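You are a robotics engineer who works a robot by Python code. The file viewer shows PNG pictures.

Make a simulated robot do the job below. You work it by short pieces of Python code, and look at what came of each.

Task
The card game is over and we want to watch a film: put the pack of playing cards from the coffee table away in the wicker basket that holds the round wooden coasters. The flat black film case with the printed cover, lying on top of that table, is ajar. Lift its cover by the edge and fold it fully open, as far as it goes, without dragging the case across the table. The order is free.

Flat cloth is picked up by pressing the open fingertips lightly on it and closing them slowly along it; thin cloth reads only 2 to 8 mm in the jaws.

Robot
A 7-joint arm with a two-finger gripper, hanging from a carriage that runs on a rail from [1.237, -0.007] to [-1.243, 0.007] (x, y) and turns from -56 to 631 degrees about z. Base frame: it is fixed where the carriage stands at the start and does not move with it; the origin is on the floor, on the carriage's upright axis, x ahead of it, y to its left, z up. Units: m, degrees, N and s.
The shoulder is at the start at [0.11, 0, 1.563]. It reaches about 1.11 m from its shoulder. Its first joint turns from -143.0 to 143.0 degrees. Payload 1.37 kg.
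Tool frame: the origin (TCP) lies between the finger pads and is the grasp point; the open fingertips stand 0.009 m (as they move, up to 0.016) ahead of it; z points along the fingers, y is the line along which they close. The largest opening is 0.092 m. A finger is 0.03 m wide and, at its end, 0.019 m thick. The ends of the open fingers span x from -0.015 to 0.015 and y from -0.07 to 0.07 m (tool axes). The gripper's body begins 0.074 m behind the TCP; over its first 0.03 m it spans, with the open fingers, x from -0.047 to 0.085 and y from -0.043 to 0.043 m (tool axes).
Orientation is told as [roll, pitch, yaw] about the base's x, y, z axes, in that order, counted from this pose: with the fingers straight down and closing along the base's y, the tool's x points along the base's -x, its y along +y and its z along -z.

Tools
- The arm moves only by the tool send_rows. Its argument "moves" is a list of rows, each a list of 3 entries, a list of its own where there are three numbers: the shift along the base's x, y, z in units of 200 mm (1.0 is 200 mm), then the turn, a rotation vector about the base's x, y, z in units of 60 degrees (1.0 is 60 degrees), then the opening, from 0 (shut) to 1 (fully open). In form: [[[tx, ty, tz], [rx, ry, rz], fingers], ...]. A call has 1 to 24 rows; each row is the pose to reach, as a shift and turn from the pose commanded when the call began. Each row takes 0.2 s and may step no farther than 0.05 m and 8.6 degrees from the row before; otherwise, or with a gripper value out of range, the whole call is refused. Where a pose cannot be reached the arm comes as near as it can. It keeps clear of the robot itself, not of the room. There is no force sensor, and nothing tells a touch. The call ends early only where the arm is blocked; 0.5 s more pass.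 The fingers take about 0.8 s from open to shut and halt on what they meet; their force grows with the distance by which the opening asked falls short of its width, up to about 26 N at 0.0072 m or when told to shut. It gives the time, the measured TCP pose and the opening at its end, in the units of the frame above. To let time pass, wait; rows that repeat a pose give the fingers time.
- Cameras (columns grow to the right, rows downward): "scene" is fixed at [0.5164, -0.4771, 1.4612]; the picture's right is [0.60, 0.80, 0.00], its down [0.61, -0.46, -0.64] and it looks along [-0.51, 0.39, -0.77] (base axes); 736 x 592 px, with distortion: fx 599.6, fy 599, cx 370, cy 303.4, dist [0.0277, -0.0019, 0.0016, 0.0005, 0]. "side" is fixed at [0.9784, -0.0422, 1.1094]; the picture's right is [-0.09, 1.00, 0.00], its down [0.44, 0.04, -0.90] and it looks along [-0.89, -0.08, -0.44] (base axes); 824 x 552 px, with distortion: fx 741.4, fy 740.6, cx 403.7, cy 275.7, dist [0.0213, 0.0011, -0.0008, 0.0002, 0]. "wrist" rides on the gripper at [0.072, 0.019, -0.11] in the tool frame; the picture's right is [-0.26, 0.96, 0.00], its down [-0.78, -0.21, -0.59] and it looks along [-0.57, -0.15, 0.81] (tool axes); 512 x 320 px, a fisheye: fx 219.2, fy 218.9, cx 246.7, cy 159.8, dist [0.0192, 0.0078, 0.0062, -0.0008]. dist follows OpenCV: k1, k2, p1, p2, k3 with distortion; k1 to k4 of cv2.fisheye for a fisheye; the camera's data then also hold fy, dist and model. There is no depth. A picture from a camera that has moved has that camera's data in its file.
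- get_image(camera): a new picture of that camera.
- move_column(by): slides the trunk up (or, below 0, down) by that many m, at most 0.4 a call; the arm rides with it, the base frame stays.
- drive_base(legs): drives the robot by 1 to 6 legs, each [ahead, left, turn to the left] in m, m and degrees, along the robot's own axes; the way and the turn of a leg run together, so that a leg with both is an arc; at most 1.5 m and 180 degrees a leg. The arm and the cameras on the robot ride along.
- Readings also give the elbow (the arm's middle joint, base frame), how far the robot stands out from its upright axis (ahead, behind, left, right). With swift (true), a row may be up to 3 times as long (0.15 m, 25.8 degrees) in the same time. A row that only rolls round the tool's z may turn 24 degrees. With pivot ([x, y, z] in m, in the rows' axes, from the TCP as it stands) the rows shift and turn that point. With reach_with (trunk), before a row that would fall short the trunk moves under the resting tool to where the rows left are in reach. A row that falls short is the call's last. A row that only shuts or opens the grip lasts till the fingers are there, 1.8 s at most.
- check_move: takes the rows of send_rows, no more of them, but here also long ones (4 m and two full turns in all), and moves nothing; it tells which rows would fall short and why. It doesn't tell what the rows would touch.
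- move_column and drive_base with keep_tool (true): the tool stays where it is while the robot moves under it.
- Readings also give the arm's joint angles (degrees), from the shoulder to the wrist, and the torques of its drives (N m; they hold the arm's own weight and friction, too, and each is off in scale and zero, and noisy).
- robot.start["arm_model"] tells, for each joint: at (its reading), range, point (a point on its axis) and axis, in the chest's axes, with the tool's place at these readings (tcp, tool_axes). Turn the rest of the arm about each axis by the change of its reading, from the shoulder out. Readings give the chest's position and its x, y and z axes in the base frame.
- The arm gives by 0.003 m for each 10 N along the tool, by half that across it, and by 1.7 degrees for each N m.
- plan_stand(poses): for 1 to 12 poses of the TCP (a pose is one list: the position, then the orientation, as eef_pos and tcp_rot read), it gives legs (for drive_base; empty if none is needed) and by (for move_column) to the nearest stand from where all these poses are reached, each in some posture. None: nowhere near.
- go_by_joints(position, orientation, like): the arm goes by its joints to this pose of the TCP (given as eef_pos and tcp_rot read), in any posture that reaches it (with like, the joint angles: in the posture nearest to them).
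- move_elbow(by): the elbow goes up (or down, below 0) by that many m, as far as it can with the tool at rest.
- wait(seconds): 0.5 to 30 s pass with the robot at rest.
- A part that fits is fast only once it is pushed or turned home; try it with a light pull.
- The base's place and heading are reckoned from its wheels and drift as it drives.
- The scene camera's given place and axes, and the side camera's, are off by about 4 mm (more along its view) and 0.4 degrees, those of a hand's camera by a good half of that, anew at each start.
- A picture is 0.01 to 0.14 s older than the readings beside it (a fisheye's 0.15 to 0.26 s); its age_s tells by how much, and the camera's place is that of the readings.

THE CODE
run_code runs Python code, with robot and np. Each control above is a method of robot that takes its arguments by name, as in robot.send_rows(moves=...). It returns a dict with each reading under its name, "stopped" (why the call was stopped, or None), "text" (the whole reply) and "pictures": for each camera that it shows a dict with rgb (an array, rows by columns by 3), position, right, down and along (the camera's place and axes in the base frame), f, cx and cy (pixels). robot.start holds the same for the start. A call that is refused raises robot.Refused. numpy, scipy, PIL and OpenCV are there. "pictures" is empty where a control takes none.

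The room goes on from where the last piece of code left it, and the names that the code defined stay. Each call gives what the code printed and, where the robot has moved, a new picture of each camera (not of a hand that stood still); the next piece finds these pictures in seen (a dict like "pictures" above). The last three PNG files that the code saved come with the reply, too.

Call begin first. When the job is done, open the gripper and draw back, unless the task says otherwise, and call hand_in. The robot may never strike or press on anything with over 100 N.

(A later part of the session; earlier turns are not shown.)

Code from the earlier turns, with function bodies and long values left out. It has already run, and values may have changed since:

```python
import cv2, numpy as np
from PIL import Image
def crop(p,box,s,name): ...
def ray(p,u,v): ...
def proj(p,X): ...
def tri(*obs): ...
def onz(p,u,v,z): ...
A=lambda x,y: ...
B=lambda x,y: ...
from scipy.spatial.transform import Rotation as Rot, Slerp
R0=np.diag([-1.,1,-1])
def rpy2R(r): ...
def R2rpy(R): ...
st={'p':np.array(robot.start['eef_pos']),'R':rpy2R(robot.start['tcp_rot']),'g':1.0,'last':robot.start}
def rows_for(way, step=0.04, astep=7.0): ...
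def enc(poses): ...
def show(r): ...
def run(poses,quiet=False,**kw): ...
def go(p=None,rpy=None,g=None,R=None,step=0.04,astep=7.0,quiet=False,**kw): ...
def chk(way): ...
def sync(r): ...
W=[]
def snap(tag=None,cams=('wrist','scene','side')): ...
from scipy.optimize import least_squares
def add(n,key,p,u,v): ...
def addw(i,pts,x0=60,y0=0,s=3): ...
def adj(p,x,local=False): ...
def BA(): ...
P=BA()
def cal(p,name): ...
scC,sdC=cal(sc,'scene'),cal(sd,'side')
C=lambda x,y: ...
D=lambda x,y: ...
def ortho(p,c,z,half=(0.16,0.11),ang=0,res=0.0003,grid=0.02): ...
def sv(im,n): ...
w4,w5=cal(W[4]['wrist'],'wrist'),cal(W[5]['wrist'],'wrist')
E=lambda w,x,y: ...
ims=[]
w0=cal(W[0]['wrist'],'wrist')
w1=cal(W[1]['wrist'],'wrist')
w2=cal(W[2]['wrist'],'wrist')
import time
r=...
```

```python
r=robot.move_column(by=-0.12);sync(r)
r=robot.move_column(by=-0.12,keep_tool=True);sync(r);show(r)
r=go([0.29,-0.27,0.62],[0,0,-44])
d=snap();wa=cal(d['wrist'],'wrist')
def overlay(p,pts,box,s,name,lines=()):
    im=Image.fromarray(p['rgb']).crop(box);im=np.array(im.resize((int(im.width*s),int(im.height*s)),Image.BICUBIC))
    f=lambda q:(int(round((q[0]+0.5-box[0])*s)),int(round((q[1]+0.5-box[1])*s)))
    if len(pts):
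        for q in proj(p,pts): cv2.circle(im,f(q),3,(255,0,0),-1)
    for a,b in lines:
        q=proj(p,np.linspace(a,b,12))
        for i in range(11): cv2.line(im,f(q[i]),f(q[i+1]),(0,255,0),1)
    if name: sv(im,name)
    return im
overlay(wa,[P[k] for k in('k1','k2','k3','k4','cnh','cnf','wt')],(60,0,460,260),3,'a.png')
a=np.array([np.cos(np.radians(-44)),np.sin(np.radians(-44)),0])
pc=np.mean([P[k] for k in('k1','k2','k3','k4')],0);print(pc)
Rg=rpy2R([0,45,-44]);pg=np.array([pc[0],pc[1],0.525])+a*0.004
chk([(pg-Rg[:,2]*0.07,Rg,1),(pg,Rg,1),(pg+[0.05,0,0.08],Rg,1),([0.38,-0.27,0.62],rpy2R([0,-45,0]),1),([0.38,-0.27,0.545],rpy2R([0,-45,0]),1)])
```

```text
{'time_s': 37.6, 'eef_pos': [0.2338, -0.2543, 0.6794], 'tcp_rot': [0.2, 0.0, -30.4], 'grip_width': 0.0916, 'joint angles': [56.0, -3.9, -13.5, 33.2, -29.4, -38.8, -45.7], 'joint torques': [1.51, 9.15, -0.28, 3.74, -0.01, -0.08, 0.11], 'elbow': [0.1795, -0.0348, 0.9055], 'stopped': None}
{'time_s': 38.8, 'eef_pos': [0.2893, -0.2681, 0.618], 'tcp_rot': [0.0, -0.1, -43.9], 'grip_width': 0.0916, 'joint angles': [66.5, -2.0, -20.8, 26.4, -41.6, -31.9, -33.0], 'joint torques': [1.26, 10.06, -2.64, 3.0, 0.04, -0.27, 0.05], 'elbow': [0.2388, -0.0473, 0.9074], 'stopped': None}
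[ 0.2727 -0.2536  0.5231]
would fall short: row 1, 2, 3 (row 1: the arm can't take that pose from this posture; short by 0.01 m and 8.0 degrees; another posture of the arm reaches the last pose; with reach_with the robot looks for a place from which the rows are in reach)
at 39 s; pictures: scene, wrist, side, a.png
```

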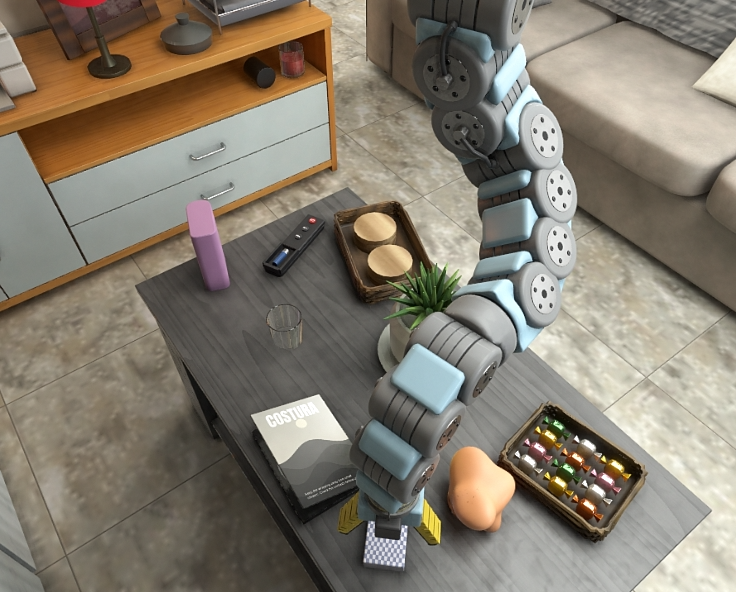

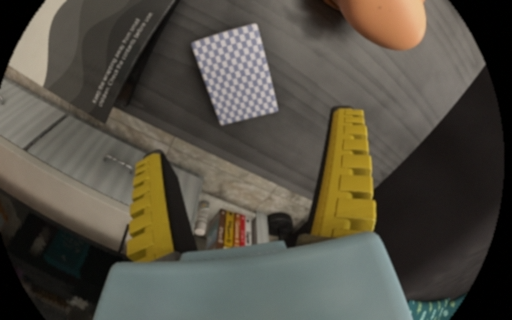

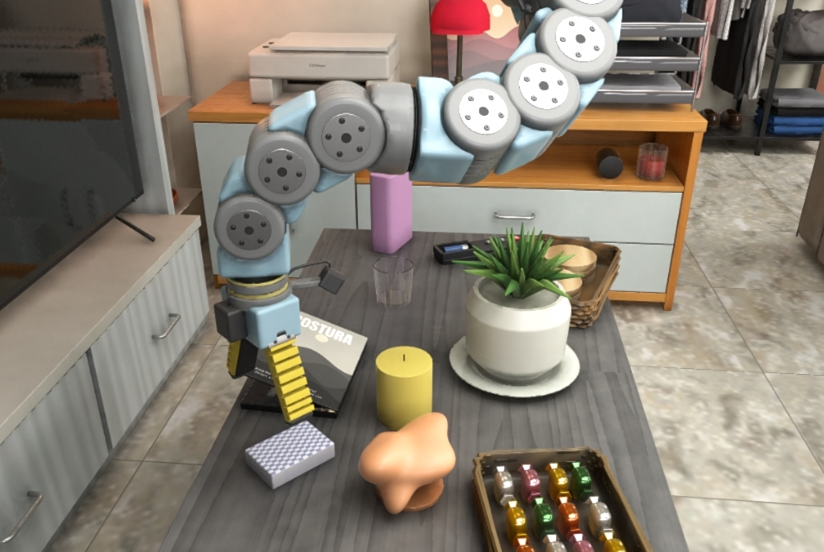

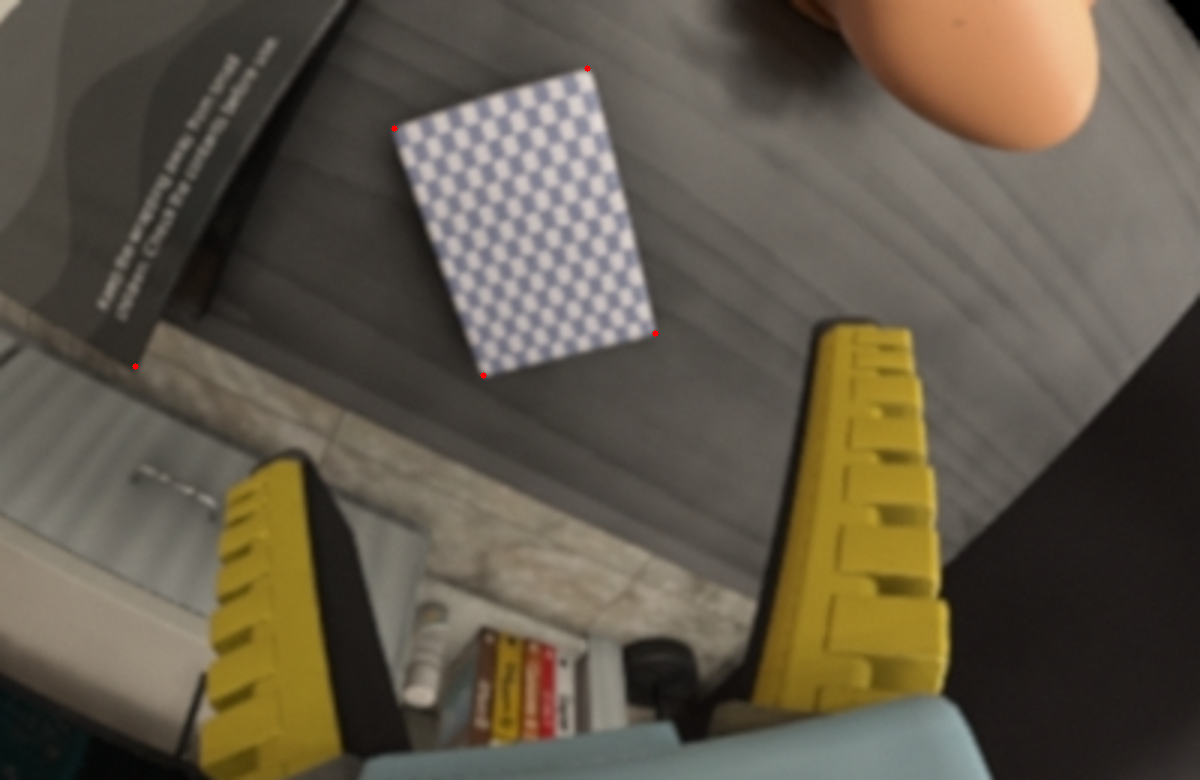

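```python
am=robot.start['arm_model']
NS=[1,3,2,4,1,3,1];AX=np.array([[0,0,-1],[0,-1,0],[-1,0,0],[0,-1,0],[0,0,-1],[0,-1,0],[0,0,-1]],float)
def rotm(ax,a):
    K=np.array([[0,-ax[2],ax[1]],[ax[2],0,-ax[0]],[-ax[1],ax[0],0]]);return np.eye(3)+np.sin(a)*K+(1-np.cos(a))*K@K
def fk0(q,L):
    # L: d12,L2,d23,L3,d34,L4,d45,d56,L6,d67,dt
    seq=[(0,0),(L[0],1),(L[1],1),(L[1],1),(L[2],2),(L[3],2),(L[4],3),(L[5],3),(L[5],3),(L[5],3),(L[6],4),(L[7],5),(L[8],5),(L[8],5),(L[9],6)]
    p=np.array([0.11,0,0.085]);R=np.eye(3);pts=[];axs=[]
    for l,j in seq:
        p=p+R@[0,0,-l];pts.append(p);axs.append(R@AX[j]);R=R@rotm(AX[j],np.radians(q[j]))
    p=p+R@[0,0,-L[10]];pts.append(p)
    return np.array(pts),R,np.array(axs),[j for l,j in seq]
pts,Rr,axs,js=fk0(am['at'],[0.085,.068,.068,.068,.068,.068,.06,.06,.068,.06,.153])
print(axs[[0,3,5,9,10,13,14]]*np.array(NS)[:,None]);print(Rr)
Rtool=Rr.T@np.array(am['tool_axes']).T;print(Rtool)
data=[([61.4,5.7,-22.2,23.0,-44.9,-36.2,-62.8],[0.4753,-0.3288,0.8727],[0,0,1.4783]),
([68.2,-3.3,-31.0,35.4,-63.8,-35.0,-113.8],[0.2014,-0.2681,0.7199],[0,0,1.328]),
([101.2,-7.4,-22.5,32.9,-41.3,-33.0,-129.6],[0.0816,-0.2387,0.6986],[0,0,1.3886]),
([118.9,-3.3,-12.1,27.9,-24.5,-33.4,-147.6],[0.0031,-0.2989,0.66],[0,0,1.3886]),
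([102.9,-8.6,-31.4,26.6,-57.5,-24.1,-72.7],[0.2028,-0.2387,0.6416],[0,0,1.3886]),
([69.4,-3.6,-12.5,25.6,-24.3,-30.2,-44.3],[0.235,-0.2536,0.7999],[-0.05,0,1.5669]),
([66.5,-2.0,-20.8,26.4,-41.6,-31.9,-33.0],[0.2893,-0.2681,0.618],[-0.05,0,1.327])]
L0=np.array([0.085,.068,.068,.068,.068,.068,.06,.06,.068,.06,.153])
def rs(L):
    pts=fk0(am['at'],L)[0]
    r=[(pts[[0,3,5,9,10,13,14,15]]-np.vstack([am['point'],am['tcp']])).ravel()*5]
    for q,p,c in data: r.append(fk0(q,L)[0][-1]+c-p)
    return np.concatenate(r+[(L-L0)*0.01])
s=least_squares(rs,L0);LL=s.x;print(LL);print(rs(LL)[:24].reshape(-1,3)/5,rs(LL)[24:45].reshape(-1,3))
```

```text
[[ 0.      0.     -1.    ]
 [-2.6332 -1.4375  0.    ]
 [-0.9153  1.6768 -0.5921]
 [-2.1075 -2.0957 -2.677 ]
 [ 0.4329 -0.843   0.3192]
 [-2.6687 -1.3703  0.0002]
 [ 0.     -0.0002 -1.    ]]
[[ 1.      0.0002 -0.    ]
 [-0.0002  1.      0.0002]
 [ 0.     -0.0002  1.    ]]
[[-1.     -0.0001 -0.0001]
 [-0.0001  1.      0.0001]
 [ 0.0001  0.0001 -1.    ]]
[0.0853 0.068  0.0681 0.0682 0.0681 0.0682 0.0682 0.0609 0.0682 0.06
 0.1531]
[[ 0.      0.      0.    ]
 [-0.0001  0.     -0.    ]
 [-0.0001  0.0001 -0.    ]
 [ 0.      0.      0.    ]
 [-0.0001 -0.     -0.    ]
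 [ 0.     -0.0001  0.    ]
 [ 0.     -0.0001  0.    ]
 [ 0.     -0.     -0.0001]] [[-0.0024  0.0006  0.0002]
 [ 0.0007  0.0002  0.0001]
 [ 0.0023 -0.0003 -0.0004]
 [-0.0016 -0.0001  0.0012]
 [-0.0012  0.0016  0.0001]
 [ 0.0002  0.0015 -0.0011]
 [ 0.0018  0.0005  0.0013]]
at 39 s; pictures: none, as the robot has not moved
```

```python
RNG=np.array(am['range'],float)
def fk(q,base):
    x,h,z=base
    pts,R,axs,js=fk0(q,LL);Rb=rotm([0,0,1],np.radians(h))
    pts=pts@Rb.T+[x,-0.0056*(x+0.003),z];axs=axs@Rb.T
    J=np.zeros((6,7))
    cr=np.cross(axs,pts[-1]-pts[:-1])
    for i,j in enumerate(js): J[:3,j]+=cr[i];J[3:,j]+=axs[i]
    return pts,Rb@R@R0,J*np.pi/180
MID=RNG.mean(1);HALF=(RNG[:,1]-RNG[:,0])/2
def ik(p,R,base,q0,n=60,center=0.0):
    q=np.array(q0,float)
    for it in range(n):
        pts,Rq,J=fk(q,base)
        e=np.concatenate([p-pts[-1],0.25*Rot.from_matrix(R@Rq.T).as_rotvec()])
        Js=J*HALF;Js[3:]*=0.25
        x=(q-MID)/HALF
        w=np.ones(7)
        for k in range(2):
            Jw=Js*w;Ji=Jw.T@np.linalg.inv(Jw@Jw.T+1e-4*np.eye(6))
            dx=w*(Ji@e)
            if center and it<n-10: dx+=w*((np.eye(7)-Ji@Jw)@(-center*x**7))
            w=np.where((np.abs(x)>0.9999)&(x*dx>0),0,w)
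        dx*=min(1,0.3/max(np.abs(dx).max(),1e-9))
        q=MID+HALF*np.clip(x+dx,-1,1)
        if not center and np.linalg.norm(e)<1e-4:break
    return q,np.linalg.norm(e)
def marg(q): return (1-np.abs((q-MID)/HALF)).min()
rng=np.random.default_rng(0)
def ikall(p,R,base,n=12):
    out=[]
    for i in range(n):
        q,e=ik(np.array(p),R,base,MID+HALF*rng.uniform(-.8,.8,7),center=0.3)
        if e<1e-3: out.append(q)
    return sorted(out,key=lambda q:-marg(q))
def curbase():
    r=st['last'];return (r['robot x, y, heading'][0],r['robot x, y, heading'][2],r['chest position'][2])
np.set_printoptions(precision=3,suppress=True,linewidth=160)
t=time.time()
for base in [(-0.05,0,1.327),(-0.05,0,1.25),(0.1,-50,1.3),(0.25,-50,1.35),(0.25,-50,1.28),(0.4,-50,1.3)]:
    print(base)
    for q in ikall(pg,Rg,base,8)[:4]: print('  ',q.round(0),round(marg(q),2))
print(time.time()-t)
```

```text
(-0.05, 0, 1.327)
(-0.05, 0, 1.25)
   [ 42.  20.   3.  -5.  -0. -29.  -4.] 0.26
(0.1, -50, 1.3)
   [-52.  15.  22.  -9.  28. -24. -23.] 0.3
   [ 52.  16. -22. -10. -36. -25.  16.] 0.28
   [-83.  -5.  28.   7.  96. -32.  10.] 0.17
   [109. -11. -26.   7.  48.  28. 157.] 0.09
(0.25, -50, 1.35)
   [-76.  -9.  23.   9.  93. -28.   5.] 0.28
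   [ 81.  -2. -20.  10. -87. -28. -36.] 0.27
   [ 80.  -1. -20.  10. -86. -28. -36.] 0.27
   [ -78.    5.   22.   -8. -109.   26.  145.] 0.16
(0.25, -50, 1.28)
   [ 75.  -5. -25.  17. -95. -29. -50.] 0.25
   [ 77.  -5. -25.  17.  82.  29. 130.] 0.25
   [ 78.  -5. -26.  16.  81.  29. 130.] 0.25
   [-59.  14.  28. -15.  37. -20. -46.] 0.09
(0.4, -50, 1.3)
   [ 91.  -3. -19.  17.  91.  26. 116.] 0.33
   [ 90.  -3. -19.  17.  92.  26. 116.] 0.33
   [ 88.  -3. -18.  17. -85. -26. -64.] 0.33
   [108.  18. -24. -16. -77. -24.   9.] 0.04
1.7643647193908691
at 39 s; pictures: none, as the robot has not moved
```

```python
def simpath(way,base,q0,verbose=False):
    q=np.array(q0,float);pts,R,_=fk(q,base);p=pts[-1];m=1;emax=0;zmin=9
    for p1,R1 in way:
        p1=np.array(p1,float);rv=Rot.from_matrix(R1@R.T).as_rotvec()
        n=max(1,int(np.linalg.norm(p1-p)/0.04)+1,int(np.degrees(np.linalg.norm(rv))/10)+1)
        for i in range(1,n+1):
            q,e=ik(p+(p1-p)*i/n,Rot.from_rotvec(rv*i/n).as_matrix()@R,base,q,n=16,center=0.2)
            m=min(m,marg(q));emax=max(emax,e);pp=fk(q,base)[0];zmin=min(zmin,pp[:11,2].min())
        if verbose: print(p1,R2rpy(R1).round(0),q.round(0),round(marg(q),2),round(e,4),'elbow',pp[9],'wrist',pp[12])
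        p,R=p1,R1
    return round(m,2),round(emax,4),round(zmin,3)
pl=np.array([0.42,-0.27])
seq=[(pg-Rg[:,2]*0.07,Rg),(pg,Rg),(pg+[0,0,0.08],Rg),([*pl,0.62],rpy2R([0,-45,-90])),([*pl,0.545],rpy2R([0,-45,-90])),([*pl,0.66],rpy2R([0,-45,-90])),
 ([pl[0]-0.06,pl[1],0.62],rpy2R([0,-45,0])),([*pl,0.547],rpy2R([0,-45,0])),([*pl,0.6],rpy2R([0,-45,0])),([*pl,0.58],rpy2R([0,45,0])),([*pl,0.532],rpy2R([0,45,0])),([*pl,0.62],rpy2R([0,0,0])),([*pl,0.56],rpy2R([0,0,0]))]
for base in [(0.3,-50,1.3),(0.3,-50,1.36),(0.4,-50,1.3),(0.4,-50,1.36),(0.4,0,1.3),(0.3,0,1.3),(0.5,-50,1.34)]:
    q0,e=ik(*seq[0],base,[88,-3,-18,17,-85,-26,-64],center=0.3)
    print(base,simpath(seq,base,q0))
base=(0.4,-50,1.34);q0,e=ik(*seq[0],base,[88,-3,-18,17,-85,-26,-64],center=0.3);simpath(seq,base,q0,True)
sv(ortho(cal(seen['scene'],'scene') if False else cal(W[4]['scene'],'scene'),(0.25,-0.1),0.55,half=(0.35,0.3),res=0.0008,grid=0.05),'a.png')
```

```text
(0.3, -50, 1.3) (np.float64(0.0), np.float64(0.0831), np.float64(0.813))
(0.3, -50, 1.36) (np.float64(0.0), np.float64(0.0), np.float64(0.834))
(0.4, -50, 1.3) (np.float64(0.0), np.float64(0.1472), np.float64(0.801))
(0.4, -50, 1.36) (np.float64(0.1), np.float64(0.0), np.float64(0.825))
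(0.4, 0, 1.3) (np.float64(0.02), np.float64(0.0), np.float64(0.798))
(0.3, 0, 1.3) (np.float64(0.04), np.float64(0.0), np.float64(0.799))
(0.5, -50, 1.34) (np.float64(0.05), np.float64(0.0), np.float64(0.811))
[ 0.311 -0.291  0.574] [  0.  45. -44.] [ 85.  -2. -20.  16. -89. -28. -59.] 0.28 0.0 elbow [ 0.55  -0.262  0.883] wrist [ 0.461 -0.397  0.779]
[ 0.276 -0.256  0.525] [  0.  45. -44.] [ 91.  -1. -16.  13. -83. -26. -55.] 0.34 0.0 elbow [ 0.511 -0.246  0.854] wrist [ 0.424 -0.366  0.731]
[ 0.276 -0.256  0.605] [  0.  45. -44.] [ 84.  -4. -20.  20. -88. -27. -72.] 0.3 0.0 elbow [ 0.552 -0.24   0.887] wrist [ 0.431 -0.365  0.805]
[ 0.42 -0.27  0.62] [ -0. -45. -90.] [113. -15.   9.  29.  63. -19. -87.] 0.2 0.0 elbow [0.594 0.02  0.896] wrist [ 0.442 -0.073  0.815]
[ 0.42  -0.27   0.545] [ -0. -45. -90.] [ 92. -13.   6.  23.  71. -13. -94.] 0.35 0.0 elbow [0.549 0.034 0.862] wrist [ 0.436 -0.073  0.743]
[ 0.42 -0.27  0.66] [ -0. -45. -90.] [ 95. -17.  18.  31.  64. -13. -59.] 0.21 0.0 elbow [0.527 0.089 0.926] wrist [ 0.433 -0.067  0.852]
[ 0.36 -0.27  0.62] [  0. -45.   0.] [  55.   -3.   26.   18.   93.  -32. -127.] 0.18 0.0 elbow [ 0.251 -0.089  0.919] wrist [ 0.184 -0.241  0.827]
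[ 0.42  -0.27   0.547] [  0. -45.   0.] [  41.   -4.   21.   15.   92.  -27. -130.] 0.24 0.0 elbow [ 0.284 -0.106  0.879] wrist [ 0.241 -0.246  0.755]
[ 0.42 -0.27  0.6 ] [  0. -45.   0.] [  47.   -5.   25.   19.   96.  -28. -121.] 0.28 0.0 elbow [ 0.271 -0.083  0.907] wrist [ 0.239 -0.242  0.805]
[ 0.42 -0.27  0.58] [ 0. 45.  0.] [-53. -10.  27.  23.  56. -35.   3.] 0.1 0.0 elbow [ 0.441 -0.284  0.923] wrist [ 0.582 -0.272  0.798]
[ 0.42  -0.27   0.532] [ 0. 45.  0.] [-78. -11.  23.  18.  64. -30.   7.] 0.22 0.0 elbow [ 0.478 -0.299  0.903] wrist [ 0.588 -0.274  0.748]
[ 0.42 -0.27  0.62] [0. 0. 0.] [ 44. -10.  26.  32.  44. -29. -64.] 0.17 0.0 elbow [ 0.324 -0.073  0.937] wrist [ 0.406 -0.24   0.893]
[ 0.42 -0.27  0.56] [0. 0. 0.] [ 27. -10.  22.  28.  38. -25. -61.] 0.33 0.0 elbow [ 0.32  -0.088  0.909] wrist [ 0.406 -0.244  0.835]
at 39 s; pictures: a.png
```

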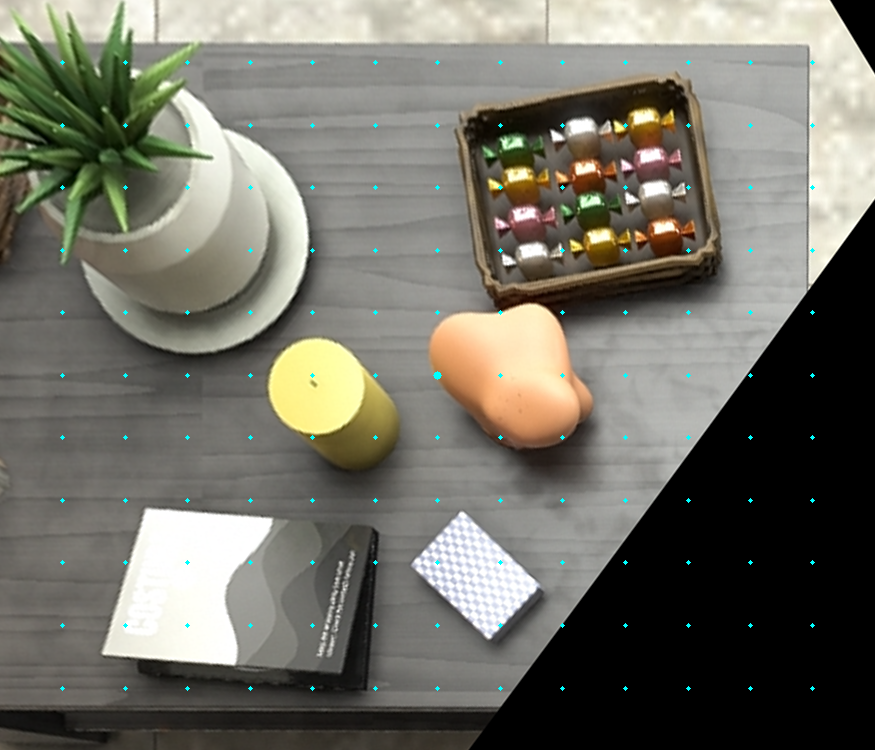

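```python
r=go([0.40,-0.28,0.64],[0,0,-10])
r=robot.move_column(by=0.03);sync(r)
r=robot.drive_base(legs=[[0,0,-50]],keep_tool=True);show(r);sync(r)
h=np.radians(r['robot x, y, heading'][2]);dx=0.40-r['robot x, y, heading'][0]
r=robot.drive_base(legs=[[dx*np.cos(h),-dx*np.sin(h),0]],keep_tool=True);print(r['text']);sync(r)
r=go([0.40,-0.28,0.62],[0,0,0])
ims=[]
for g in (1,0.64,0.2,0.0):
    go(g=g,quiet=True);d=snap();print(robot.wait(seconds=0.5)['grip_width'])
    q=proj(cal(d['side'],'side'),st['p'])[0].astype(int)
    ims.append(overlay(cal(d['side'],'side'),[st['p']],(q[0]-90,q[1]-130,q[0]+90,q[1]+50),3,None))
sv(np.vstack([np.hstack(ims[:2]),np.hstack(ims[2:])]),'a.png')
go(g=1)
```

```text
{'time_s': 40.8, 'eef_pos': [0.4005, -0.2789, 0.6414], 'tcp_rot': [-0.1, 0.1, -10.1], 'grip_width': 0.0916, 'joint angles': [58.9, 2.7, -19.3, 22.6, -38.7, -32.8, -49.4], 'joint torques': [1.47, 15.44, -3.44, 2.4, 0.09, -0.11, 0.07], 'elbow': [0.286, -0.0823, 0.9224], 'stopped': None}
{'time_s': 49.4, 'eef_pos': [0.3907, -0.2927, 0.6694], 'tcp_rot': [-0.2, 0.2, -11.7], 'grip_width': 0.0916, 'joint angles': [16.4, -0.6, -32.2, 19.8, -65.3, -27.8, -46.4], 'joint torques': [1.13, 9.91, -5.97, 1.77, 0.0, -0.13, 0.08], 'elbow': [0.2767, -0.1093, 0.9953], 'stopped': None}
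time_s: 59.2
eef_pos: [0.3947, -0.2924, 0.6706]
tcp_rot: [-0.2, 0.0, -12.1]
grip_width: 0.0916
joint angles: [58.5, -9.0, -13.3, 34.5, -24.7, -35.6, -118.9]
joint torques: [1.23, 4.13, -0.16, 3.63, 0.06, -0.08, 0.07]
elbow: [0.5441, -0.1217, 0.9221]
trunk travel left (down, up): [-0.354, 0.227]
robot x, y, heading: [0.4071, -0.0067, -51.8]
stands out: [0.331, 0.14, 0.211, 0.252]
chest position: [0.4073, -0.0022, 1.3573]
chest axes: [[0.6152, -0.7884, 0.0], [0.7884, 0.6152, -0.0001], [0.0001, 0.0, 1.0]]
{'time_s': 60.1, 'eef_pos': [0.3979, -0.2797, 0.6192], 'tcp_rot': [0.3, -0.1, -0.2], 'grip_width': 0.0916, 'joint angles': [63.9, -9.3, -9.4, 31.7, -16.9, -32.5, -126.9], 'joint torques': [1.07, 3.81, -0.23, 5.05, -0.04, -0.09, 0.15], 'elbow': [0.5345, -0.0993, 0.9004], 'stopped': None}
0.0916
0.0596
0.0196
0.0
{'time_s': 67.5, 'eef_pos': [0.3975, -0.2794, 0.619], 'tcp_rot': [0.2, 0.1, 0.1], 'grip_width': 0.0917, 'joint angles': [63.9, -9.3, -9.2, 31.7, -16.6, -32.5, -127.2], 'joint torques': [1.24, 3.87, -0.35, 4.1, 0.07, -0.12, 0.08], 'elbow': [0.5348, -0.1023, 0.9036], 'stopped': None}
at 68 s; pictures: scene, wrist, side, a.png
```

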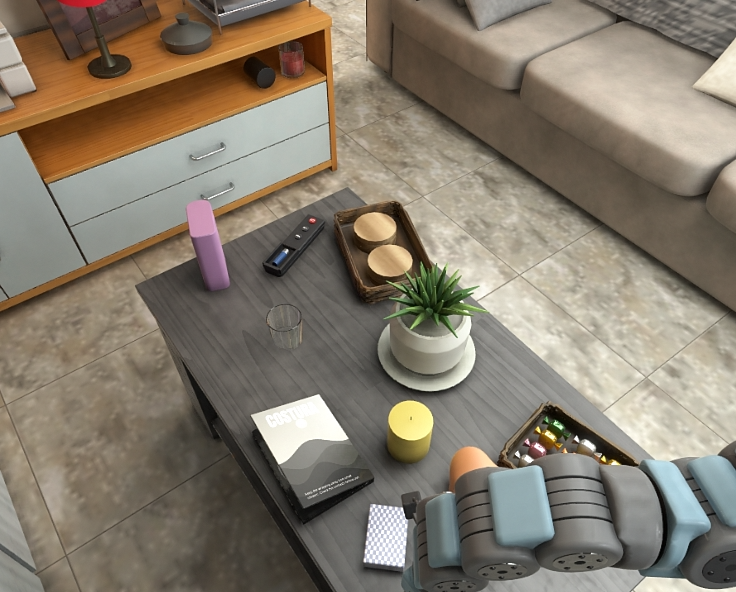

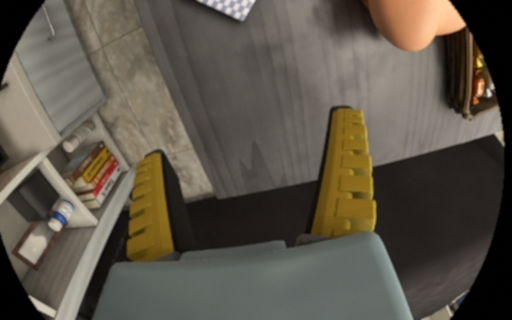

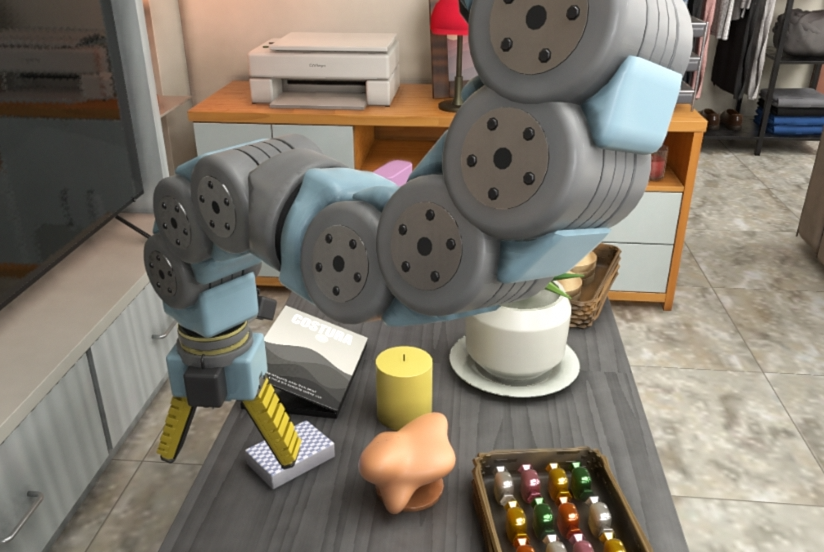

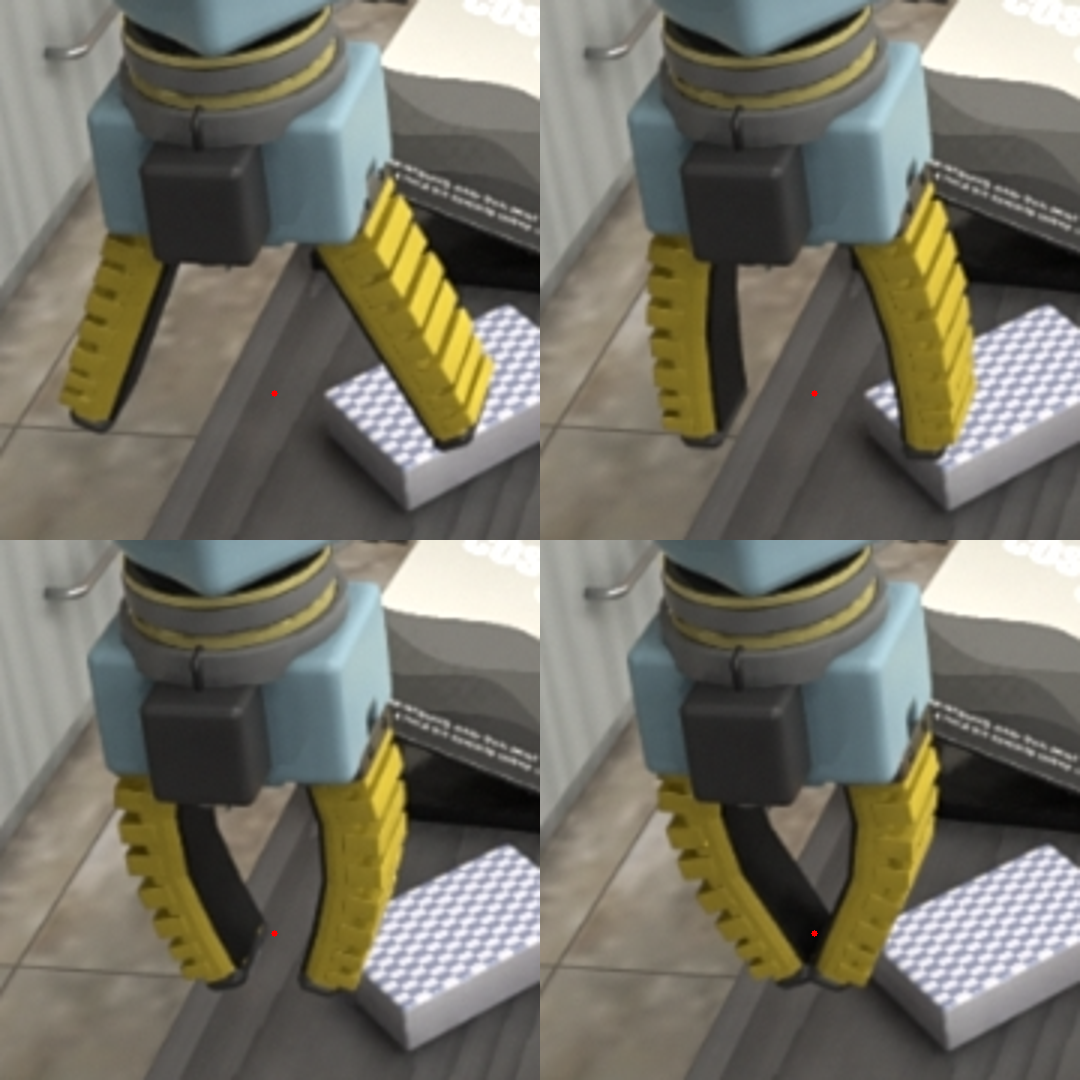

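```python
pre=pg-Rg[:,2]*0.09
r=chk([(pre+[0.02,0,0.03],Rg,1),(pre,Rg,1),(pg,Rg,1)]+[(p,R,1) for p,R in seq[2:6]])
if r['text'].startswith('every'):
    go(pre+[0.02,0,0.03],R=Rg,quiet=True);go(pre,R=Rg)
    d=snap();wa=cal(d['wrist'],'wrist')
    overlay(wa,[P[k] for k in('k1','k2','k3','k4','k3b','cnh','cnf','wt','cff','cfh','sun')],(60,0,460,260),3,'a.png')
```

```text
every row is in reach
{'time_s': 70.4, 'eef_pos': [0.322, -0.2989, 0.5884], 'tcp_rot': [0.4, 45.3, -43.8], 'grip_width': 0.0917, 'joint angles': [57.0, 0.4, -10.8, 17.7, -60.0, -33.2, -55.5], 'joint torques': [0.83, 12.52, -0.74, 1.22, -1.29, -0.57, 0.07], 'elbow': [0.5272, -0.2424, 0.8769], 'stopped': None}
at 71 s; pictures: scene, wrist, side, a.png
```

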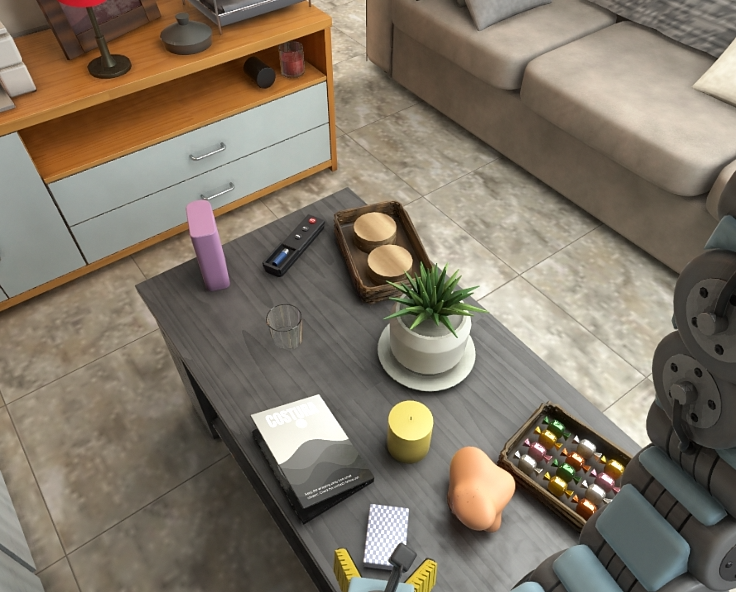

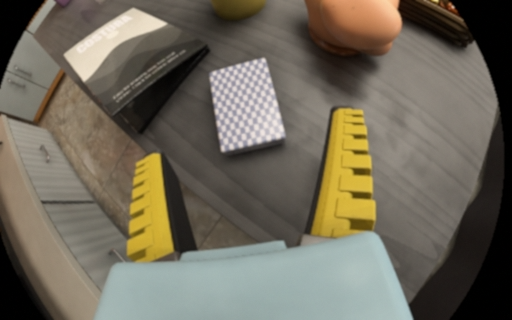

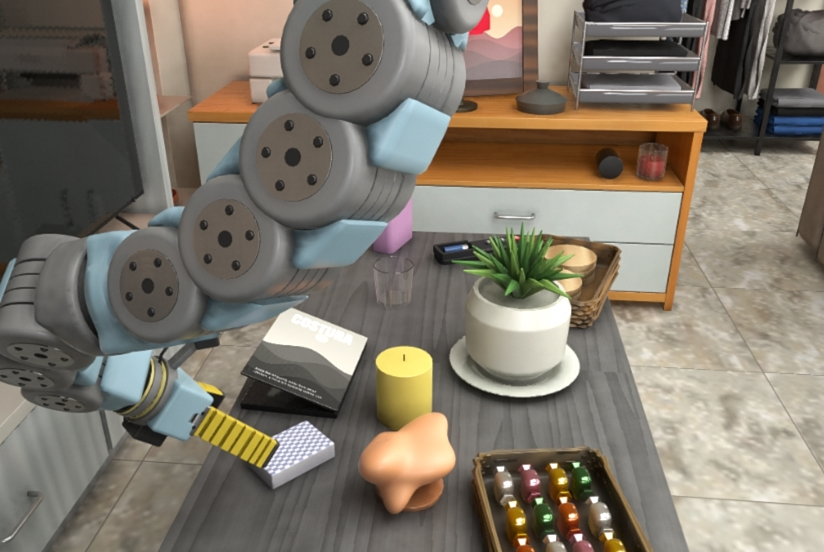

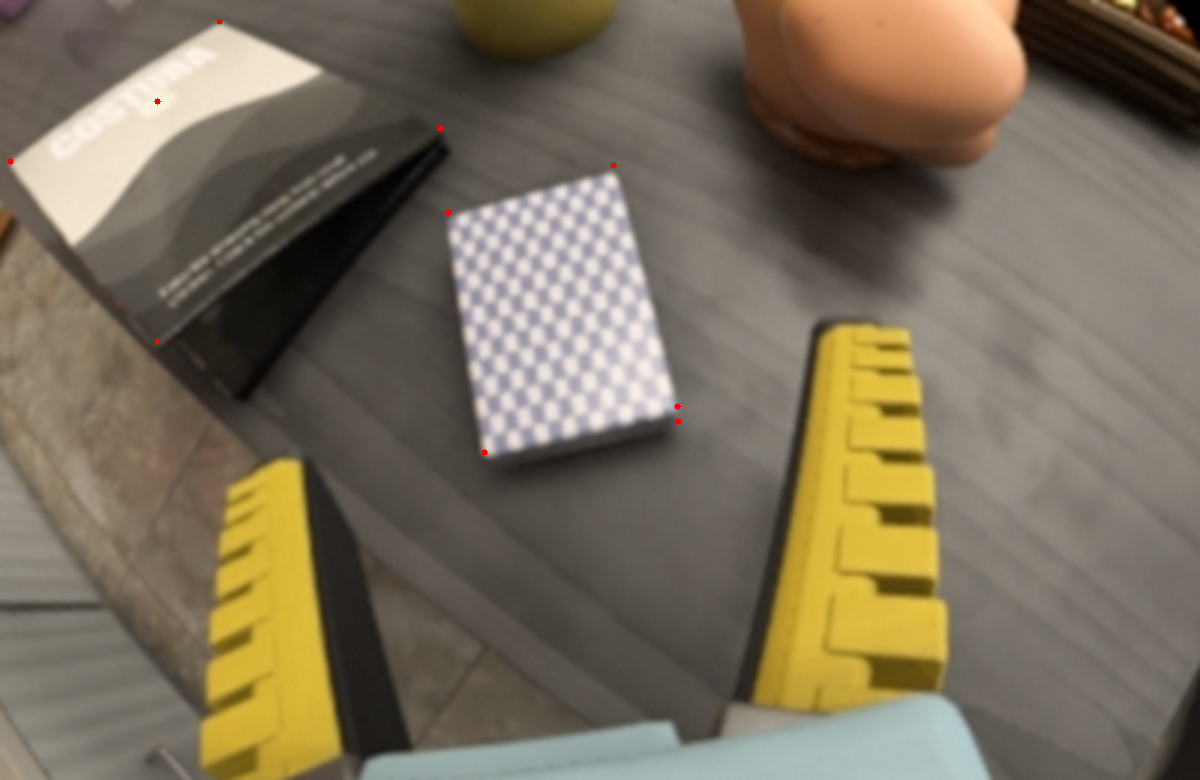

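```python
F=lambda x,y:(wa,60+x/3-0.5,y/3-0.5)
kk=np.array([onz(*F(*q),0.523) for q in [(446,217),(614,171),(678,411),(483,457)]]);print(kk,kk.mean(0))
pg=kk.mean(0)+a*0.004;pg[2]=0.5275
go(pg-Rg[:,2]*0.03,g=0.9,quiet=True)
r=go(pg,step=0.01)
d=snap()
q=proj(cal(d['side'],'side'),st['p'])[0].astype(int)
overlay(cal(d['side'],'side'),[st['p']],(q[0]-110,q[1]-100,q[0]+90,q[1]+70),5,'a.png');
```

```text
[[ 0.221 -0.246  0.523]
 [ 0.263 -0.202  0.523]
 [ 0.327 -0.263  0.523]
 [ 0.285 -0.308  0.523]] [ 0.274 -0.255  0.523]
{'time_s': 72.7, 'eef_pos': [0.2746, -0.2573, 0.5282], 'tcp_rot': [0.1, 45.2, -43.8], 'grip_width': 0.0825, 'joint angles': [62.8, 1.2, -6.6, 13.8, -54.1, -28.7, -50.1], 'joint torques': [1.54, 9.18, -0.25, 2.3, -1.01, -0.73, 0.1], 'elbow': [0.482, -0.223, 0.8535], 'stopped': None}
at 73 s; pictures: scene, wrist, side, a.png
```

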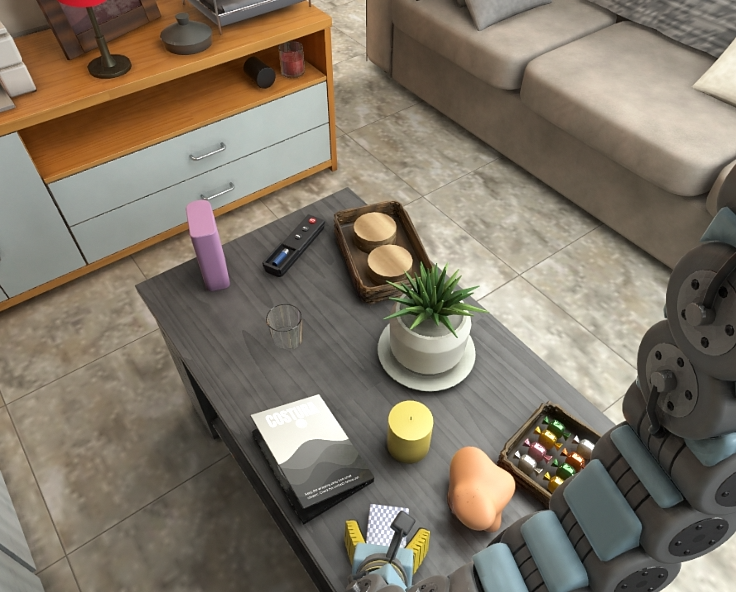

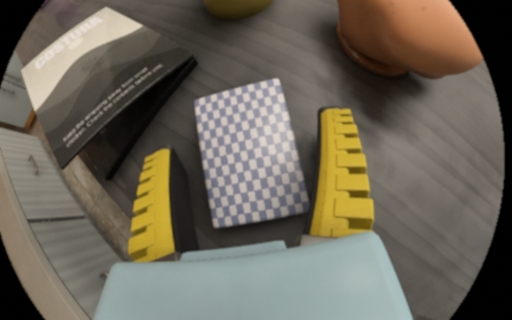

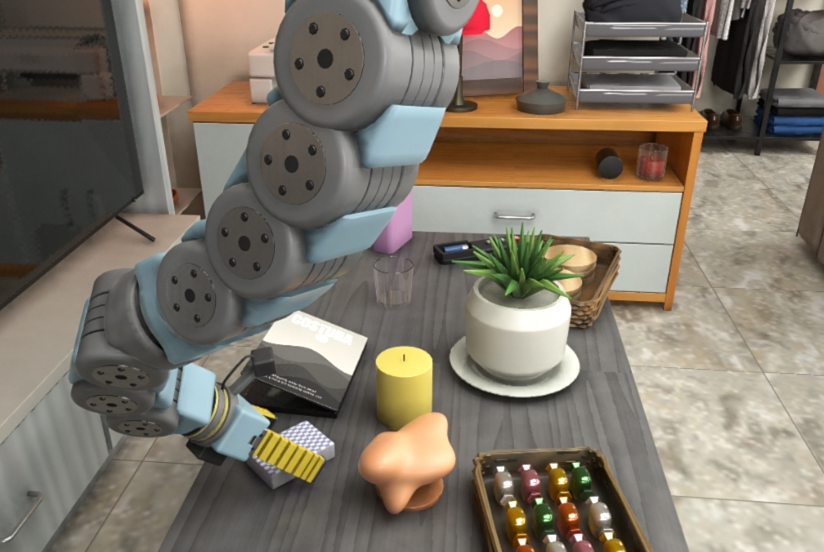

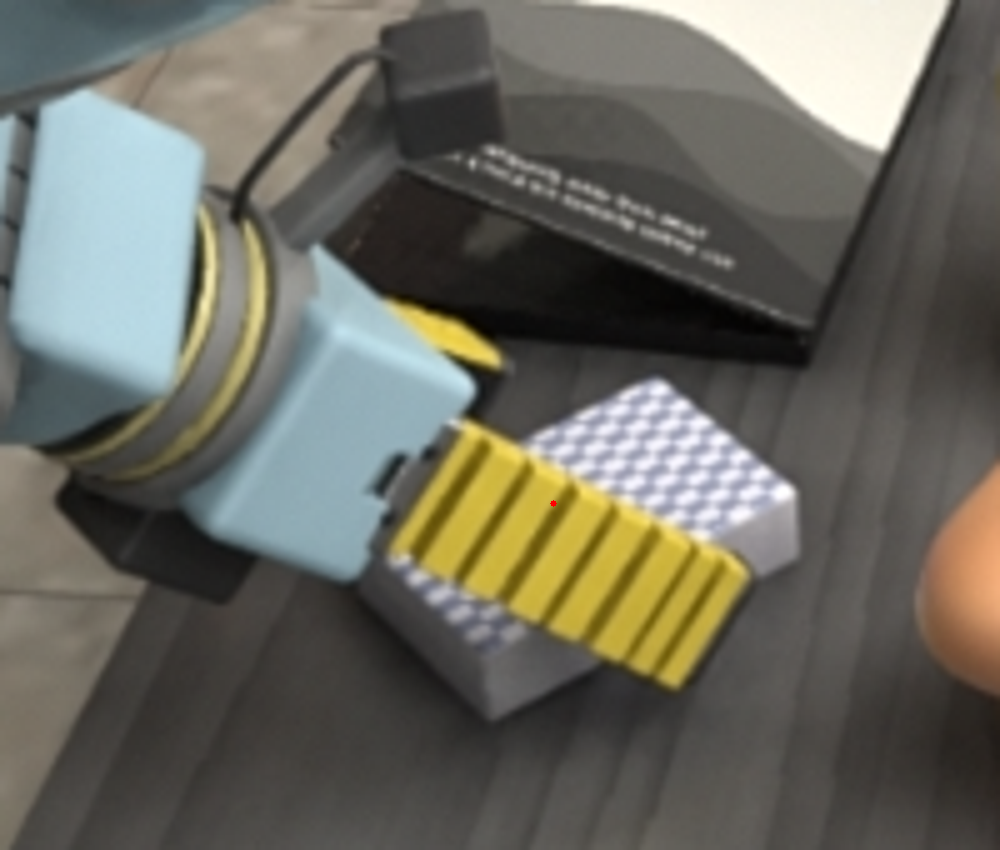

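```python
def grip(g,n=4,hold=3):
    g0=st['g'];r=run([(st['p'],st['R'],g0+(g-g0)*(i+1)/n) for i in range(n)]+[(st['p'],st['R'],g)]*hold,quiet=True);print('grip',r['grip_width'],r['eef_pos'],r['tcp_rot']);return r
go(st['p']+[0.001,0,-0.002],quiet=True)
grip(0.5,n=6)
d1=snap()
r=go(st['p']+[0,0,0.04],step=0.01)
d2=snap()
sv(np.hstack([overlay(d1['wrist'],[],(130,40,390,260),2.4,None),overlay(d2['wrist'],[],(130,40,390,260),2.4,None)]),'a.png')
```

```text
grip 0.0613 [0.2766, -0.2574, 0.5255] [-0.1, 45.1, -43.8]
{'time_s': 77.6, 'eef_pos': [0.2772, -0.2555, 0.565], 'tcp_rot': [0.2, 45.1, -43.7], 'grip_width': 0.0613, 'joint angles': [62.1, -0.8, -8.0, 17.8, -57.0, -30.7, -58.2], 'joint torques': [0.72, 7.91, -0.1, 4.48, -1.42, -0.78, 0.13], 'elbow': [0.5009, -0.2083, 0.8595], 'stopped': None}
at 78 s; pictures: scene, wrist, side, a.png
```

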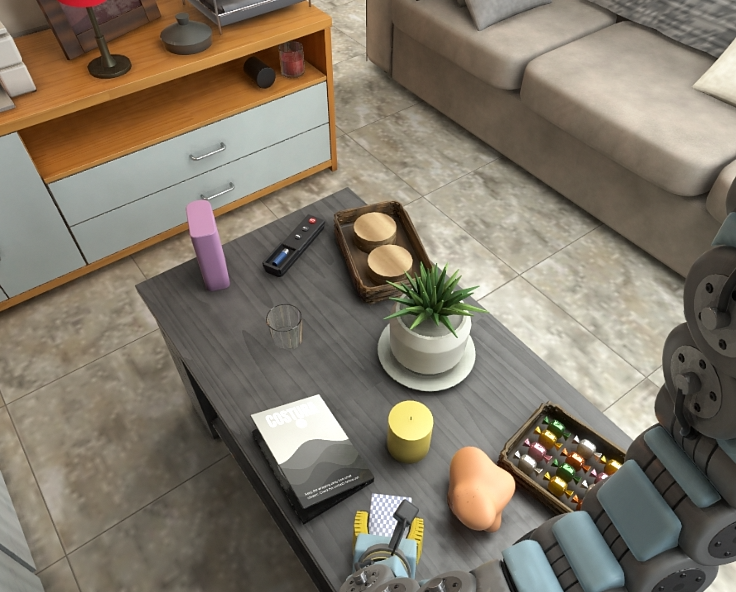

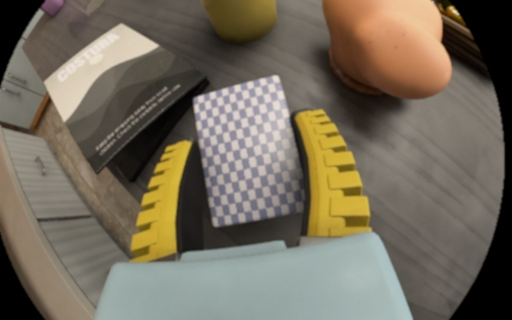

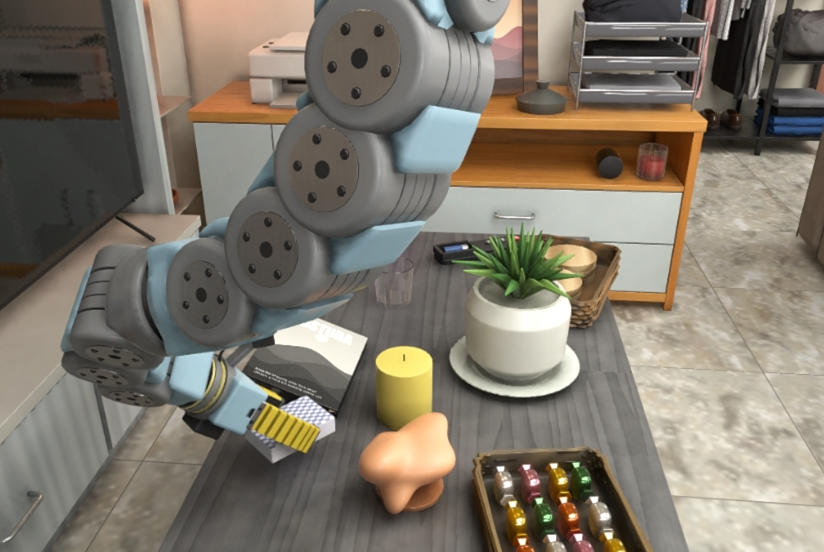

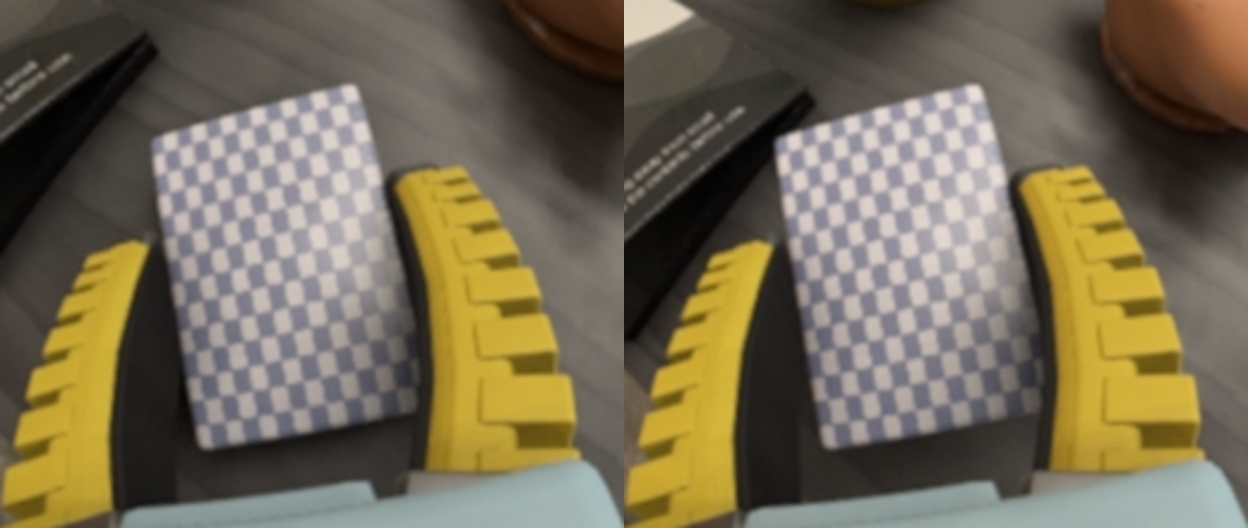

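```python
DIM=np.array([0.0895,0.0612,0.0205])
def corner(s): return np.array(s)*DIM/2
def fitbox(obs,c0,R0_):
    # obs: (signs, pic, u, v)
    def res(x):
        R=Rot.from_rotvec(x[3:]).as_matrix()@R0_
        return np.concatenate([proj(p,c0+x[:3]+R@corner(s))[0]-(u,v) for s,p,u,v in obs])
    s=least_squares(res,np.zeros(6),x_scale=[.001]*3+[.02]*3)
    print('res',np.abs(s.fun).max().round(2))
    return c0+s.x[:3],Rot.from_rotvec(s.x[3:]).as_matrix()@R0_
def boxlines(c,R):
    import itertools
    S=list(itertools.product((-1,1),repeat=3))
    return [(c+R@corner(s),c+R@corner(t)) for s in S for t in S if s<t and np.abs(np.array(s)-t).sum()==2]
def meas():
    r=robot.wait(seconds=0.5);st['last']=r;return np.array(r['eef_pos']),rpy2R(r['tcp_rot'])
wa=cal(d2['wrist'],'wrist');G=lambda x,y:(wa,130+(x-624)/2.4-0.5,40+y/2.4-0.5)
Rk=rotm([0,0,1],np.radians(-44))
ck,Rk=fitbox([((-1,-1,1),*G(773,137)),((-1,1,1),*G(981,82)),((1,1,1),*G(1045,410)),((1,-1,1),*G(823,451))],np.array([0.274,-0.254,0.553]),Rk)
print(ck,Rot.from_matrix(Rk).as_euler('xyz',degrees=True))
pm,Rm=meas();ckT=Rm.T@(ck-pm);RkT=Rm.T@Rk;print(ckT)
go(st['p']+[0.03,-0.01,0.06],quiet=True)
go([0.42,-0.27,0.64],[0,0,-70],step=0.03,astep=6,quiet=True)
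r=go([0.42,-0.27,0.60],[0,-45,-90],step=0.03,astep=6)
d=snap();pm,Rm=meas();ck=pm+Rm@ckT;Rk=Rm@RkT;print(ck,Rk)
q=proj(cal(d['side'],'side'),ck)[0].astype(int)
overlay(cal(d['side'],'side'),[],(q[0]-100,q[1]-100,q[0]+100,q[1]+80),5,'a.png',boxlines(ck,Rk))
overlay(cal(d['wrist'],'wrist'),[],(130,40,390,260),3,'b.png',boxlines(ck,Rk));
```

```text
res 1.63
[ 0.275 -0.252  0.55 ] [  0.088   5.375 -44.958]
[-0.008  0.001  0.013]
{'time_s': 83.9, 'eef_pos': [0.4201, -0.2695, 0.6005], 'tcp_rot': [-0.2, -44.6, -89.8], 'grip_width': 0.0608, 'joint angles': [116.9, -13.7, 6.3, 26.6, 60.5, -20.8, -98.4], 'joint torques': [0.67, -2.97, -0.01, 4.92, 1.38, -0.34, 0.12], 'elbow': [0.6027, -0.0138, 0.8951], 'stopped': None}
[ 0.421 -0.284  0.596] [[-0.016  1.    -0.003]
 [-0.099  0.001  0.995]
 [ 0.995  0.017  0.099]]
at 85 s; pictures: scene, wrist, side, a.png, b.png
```

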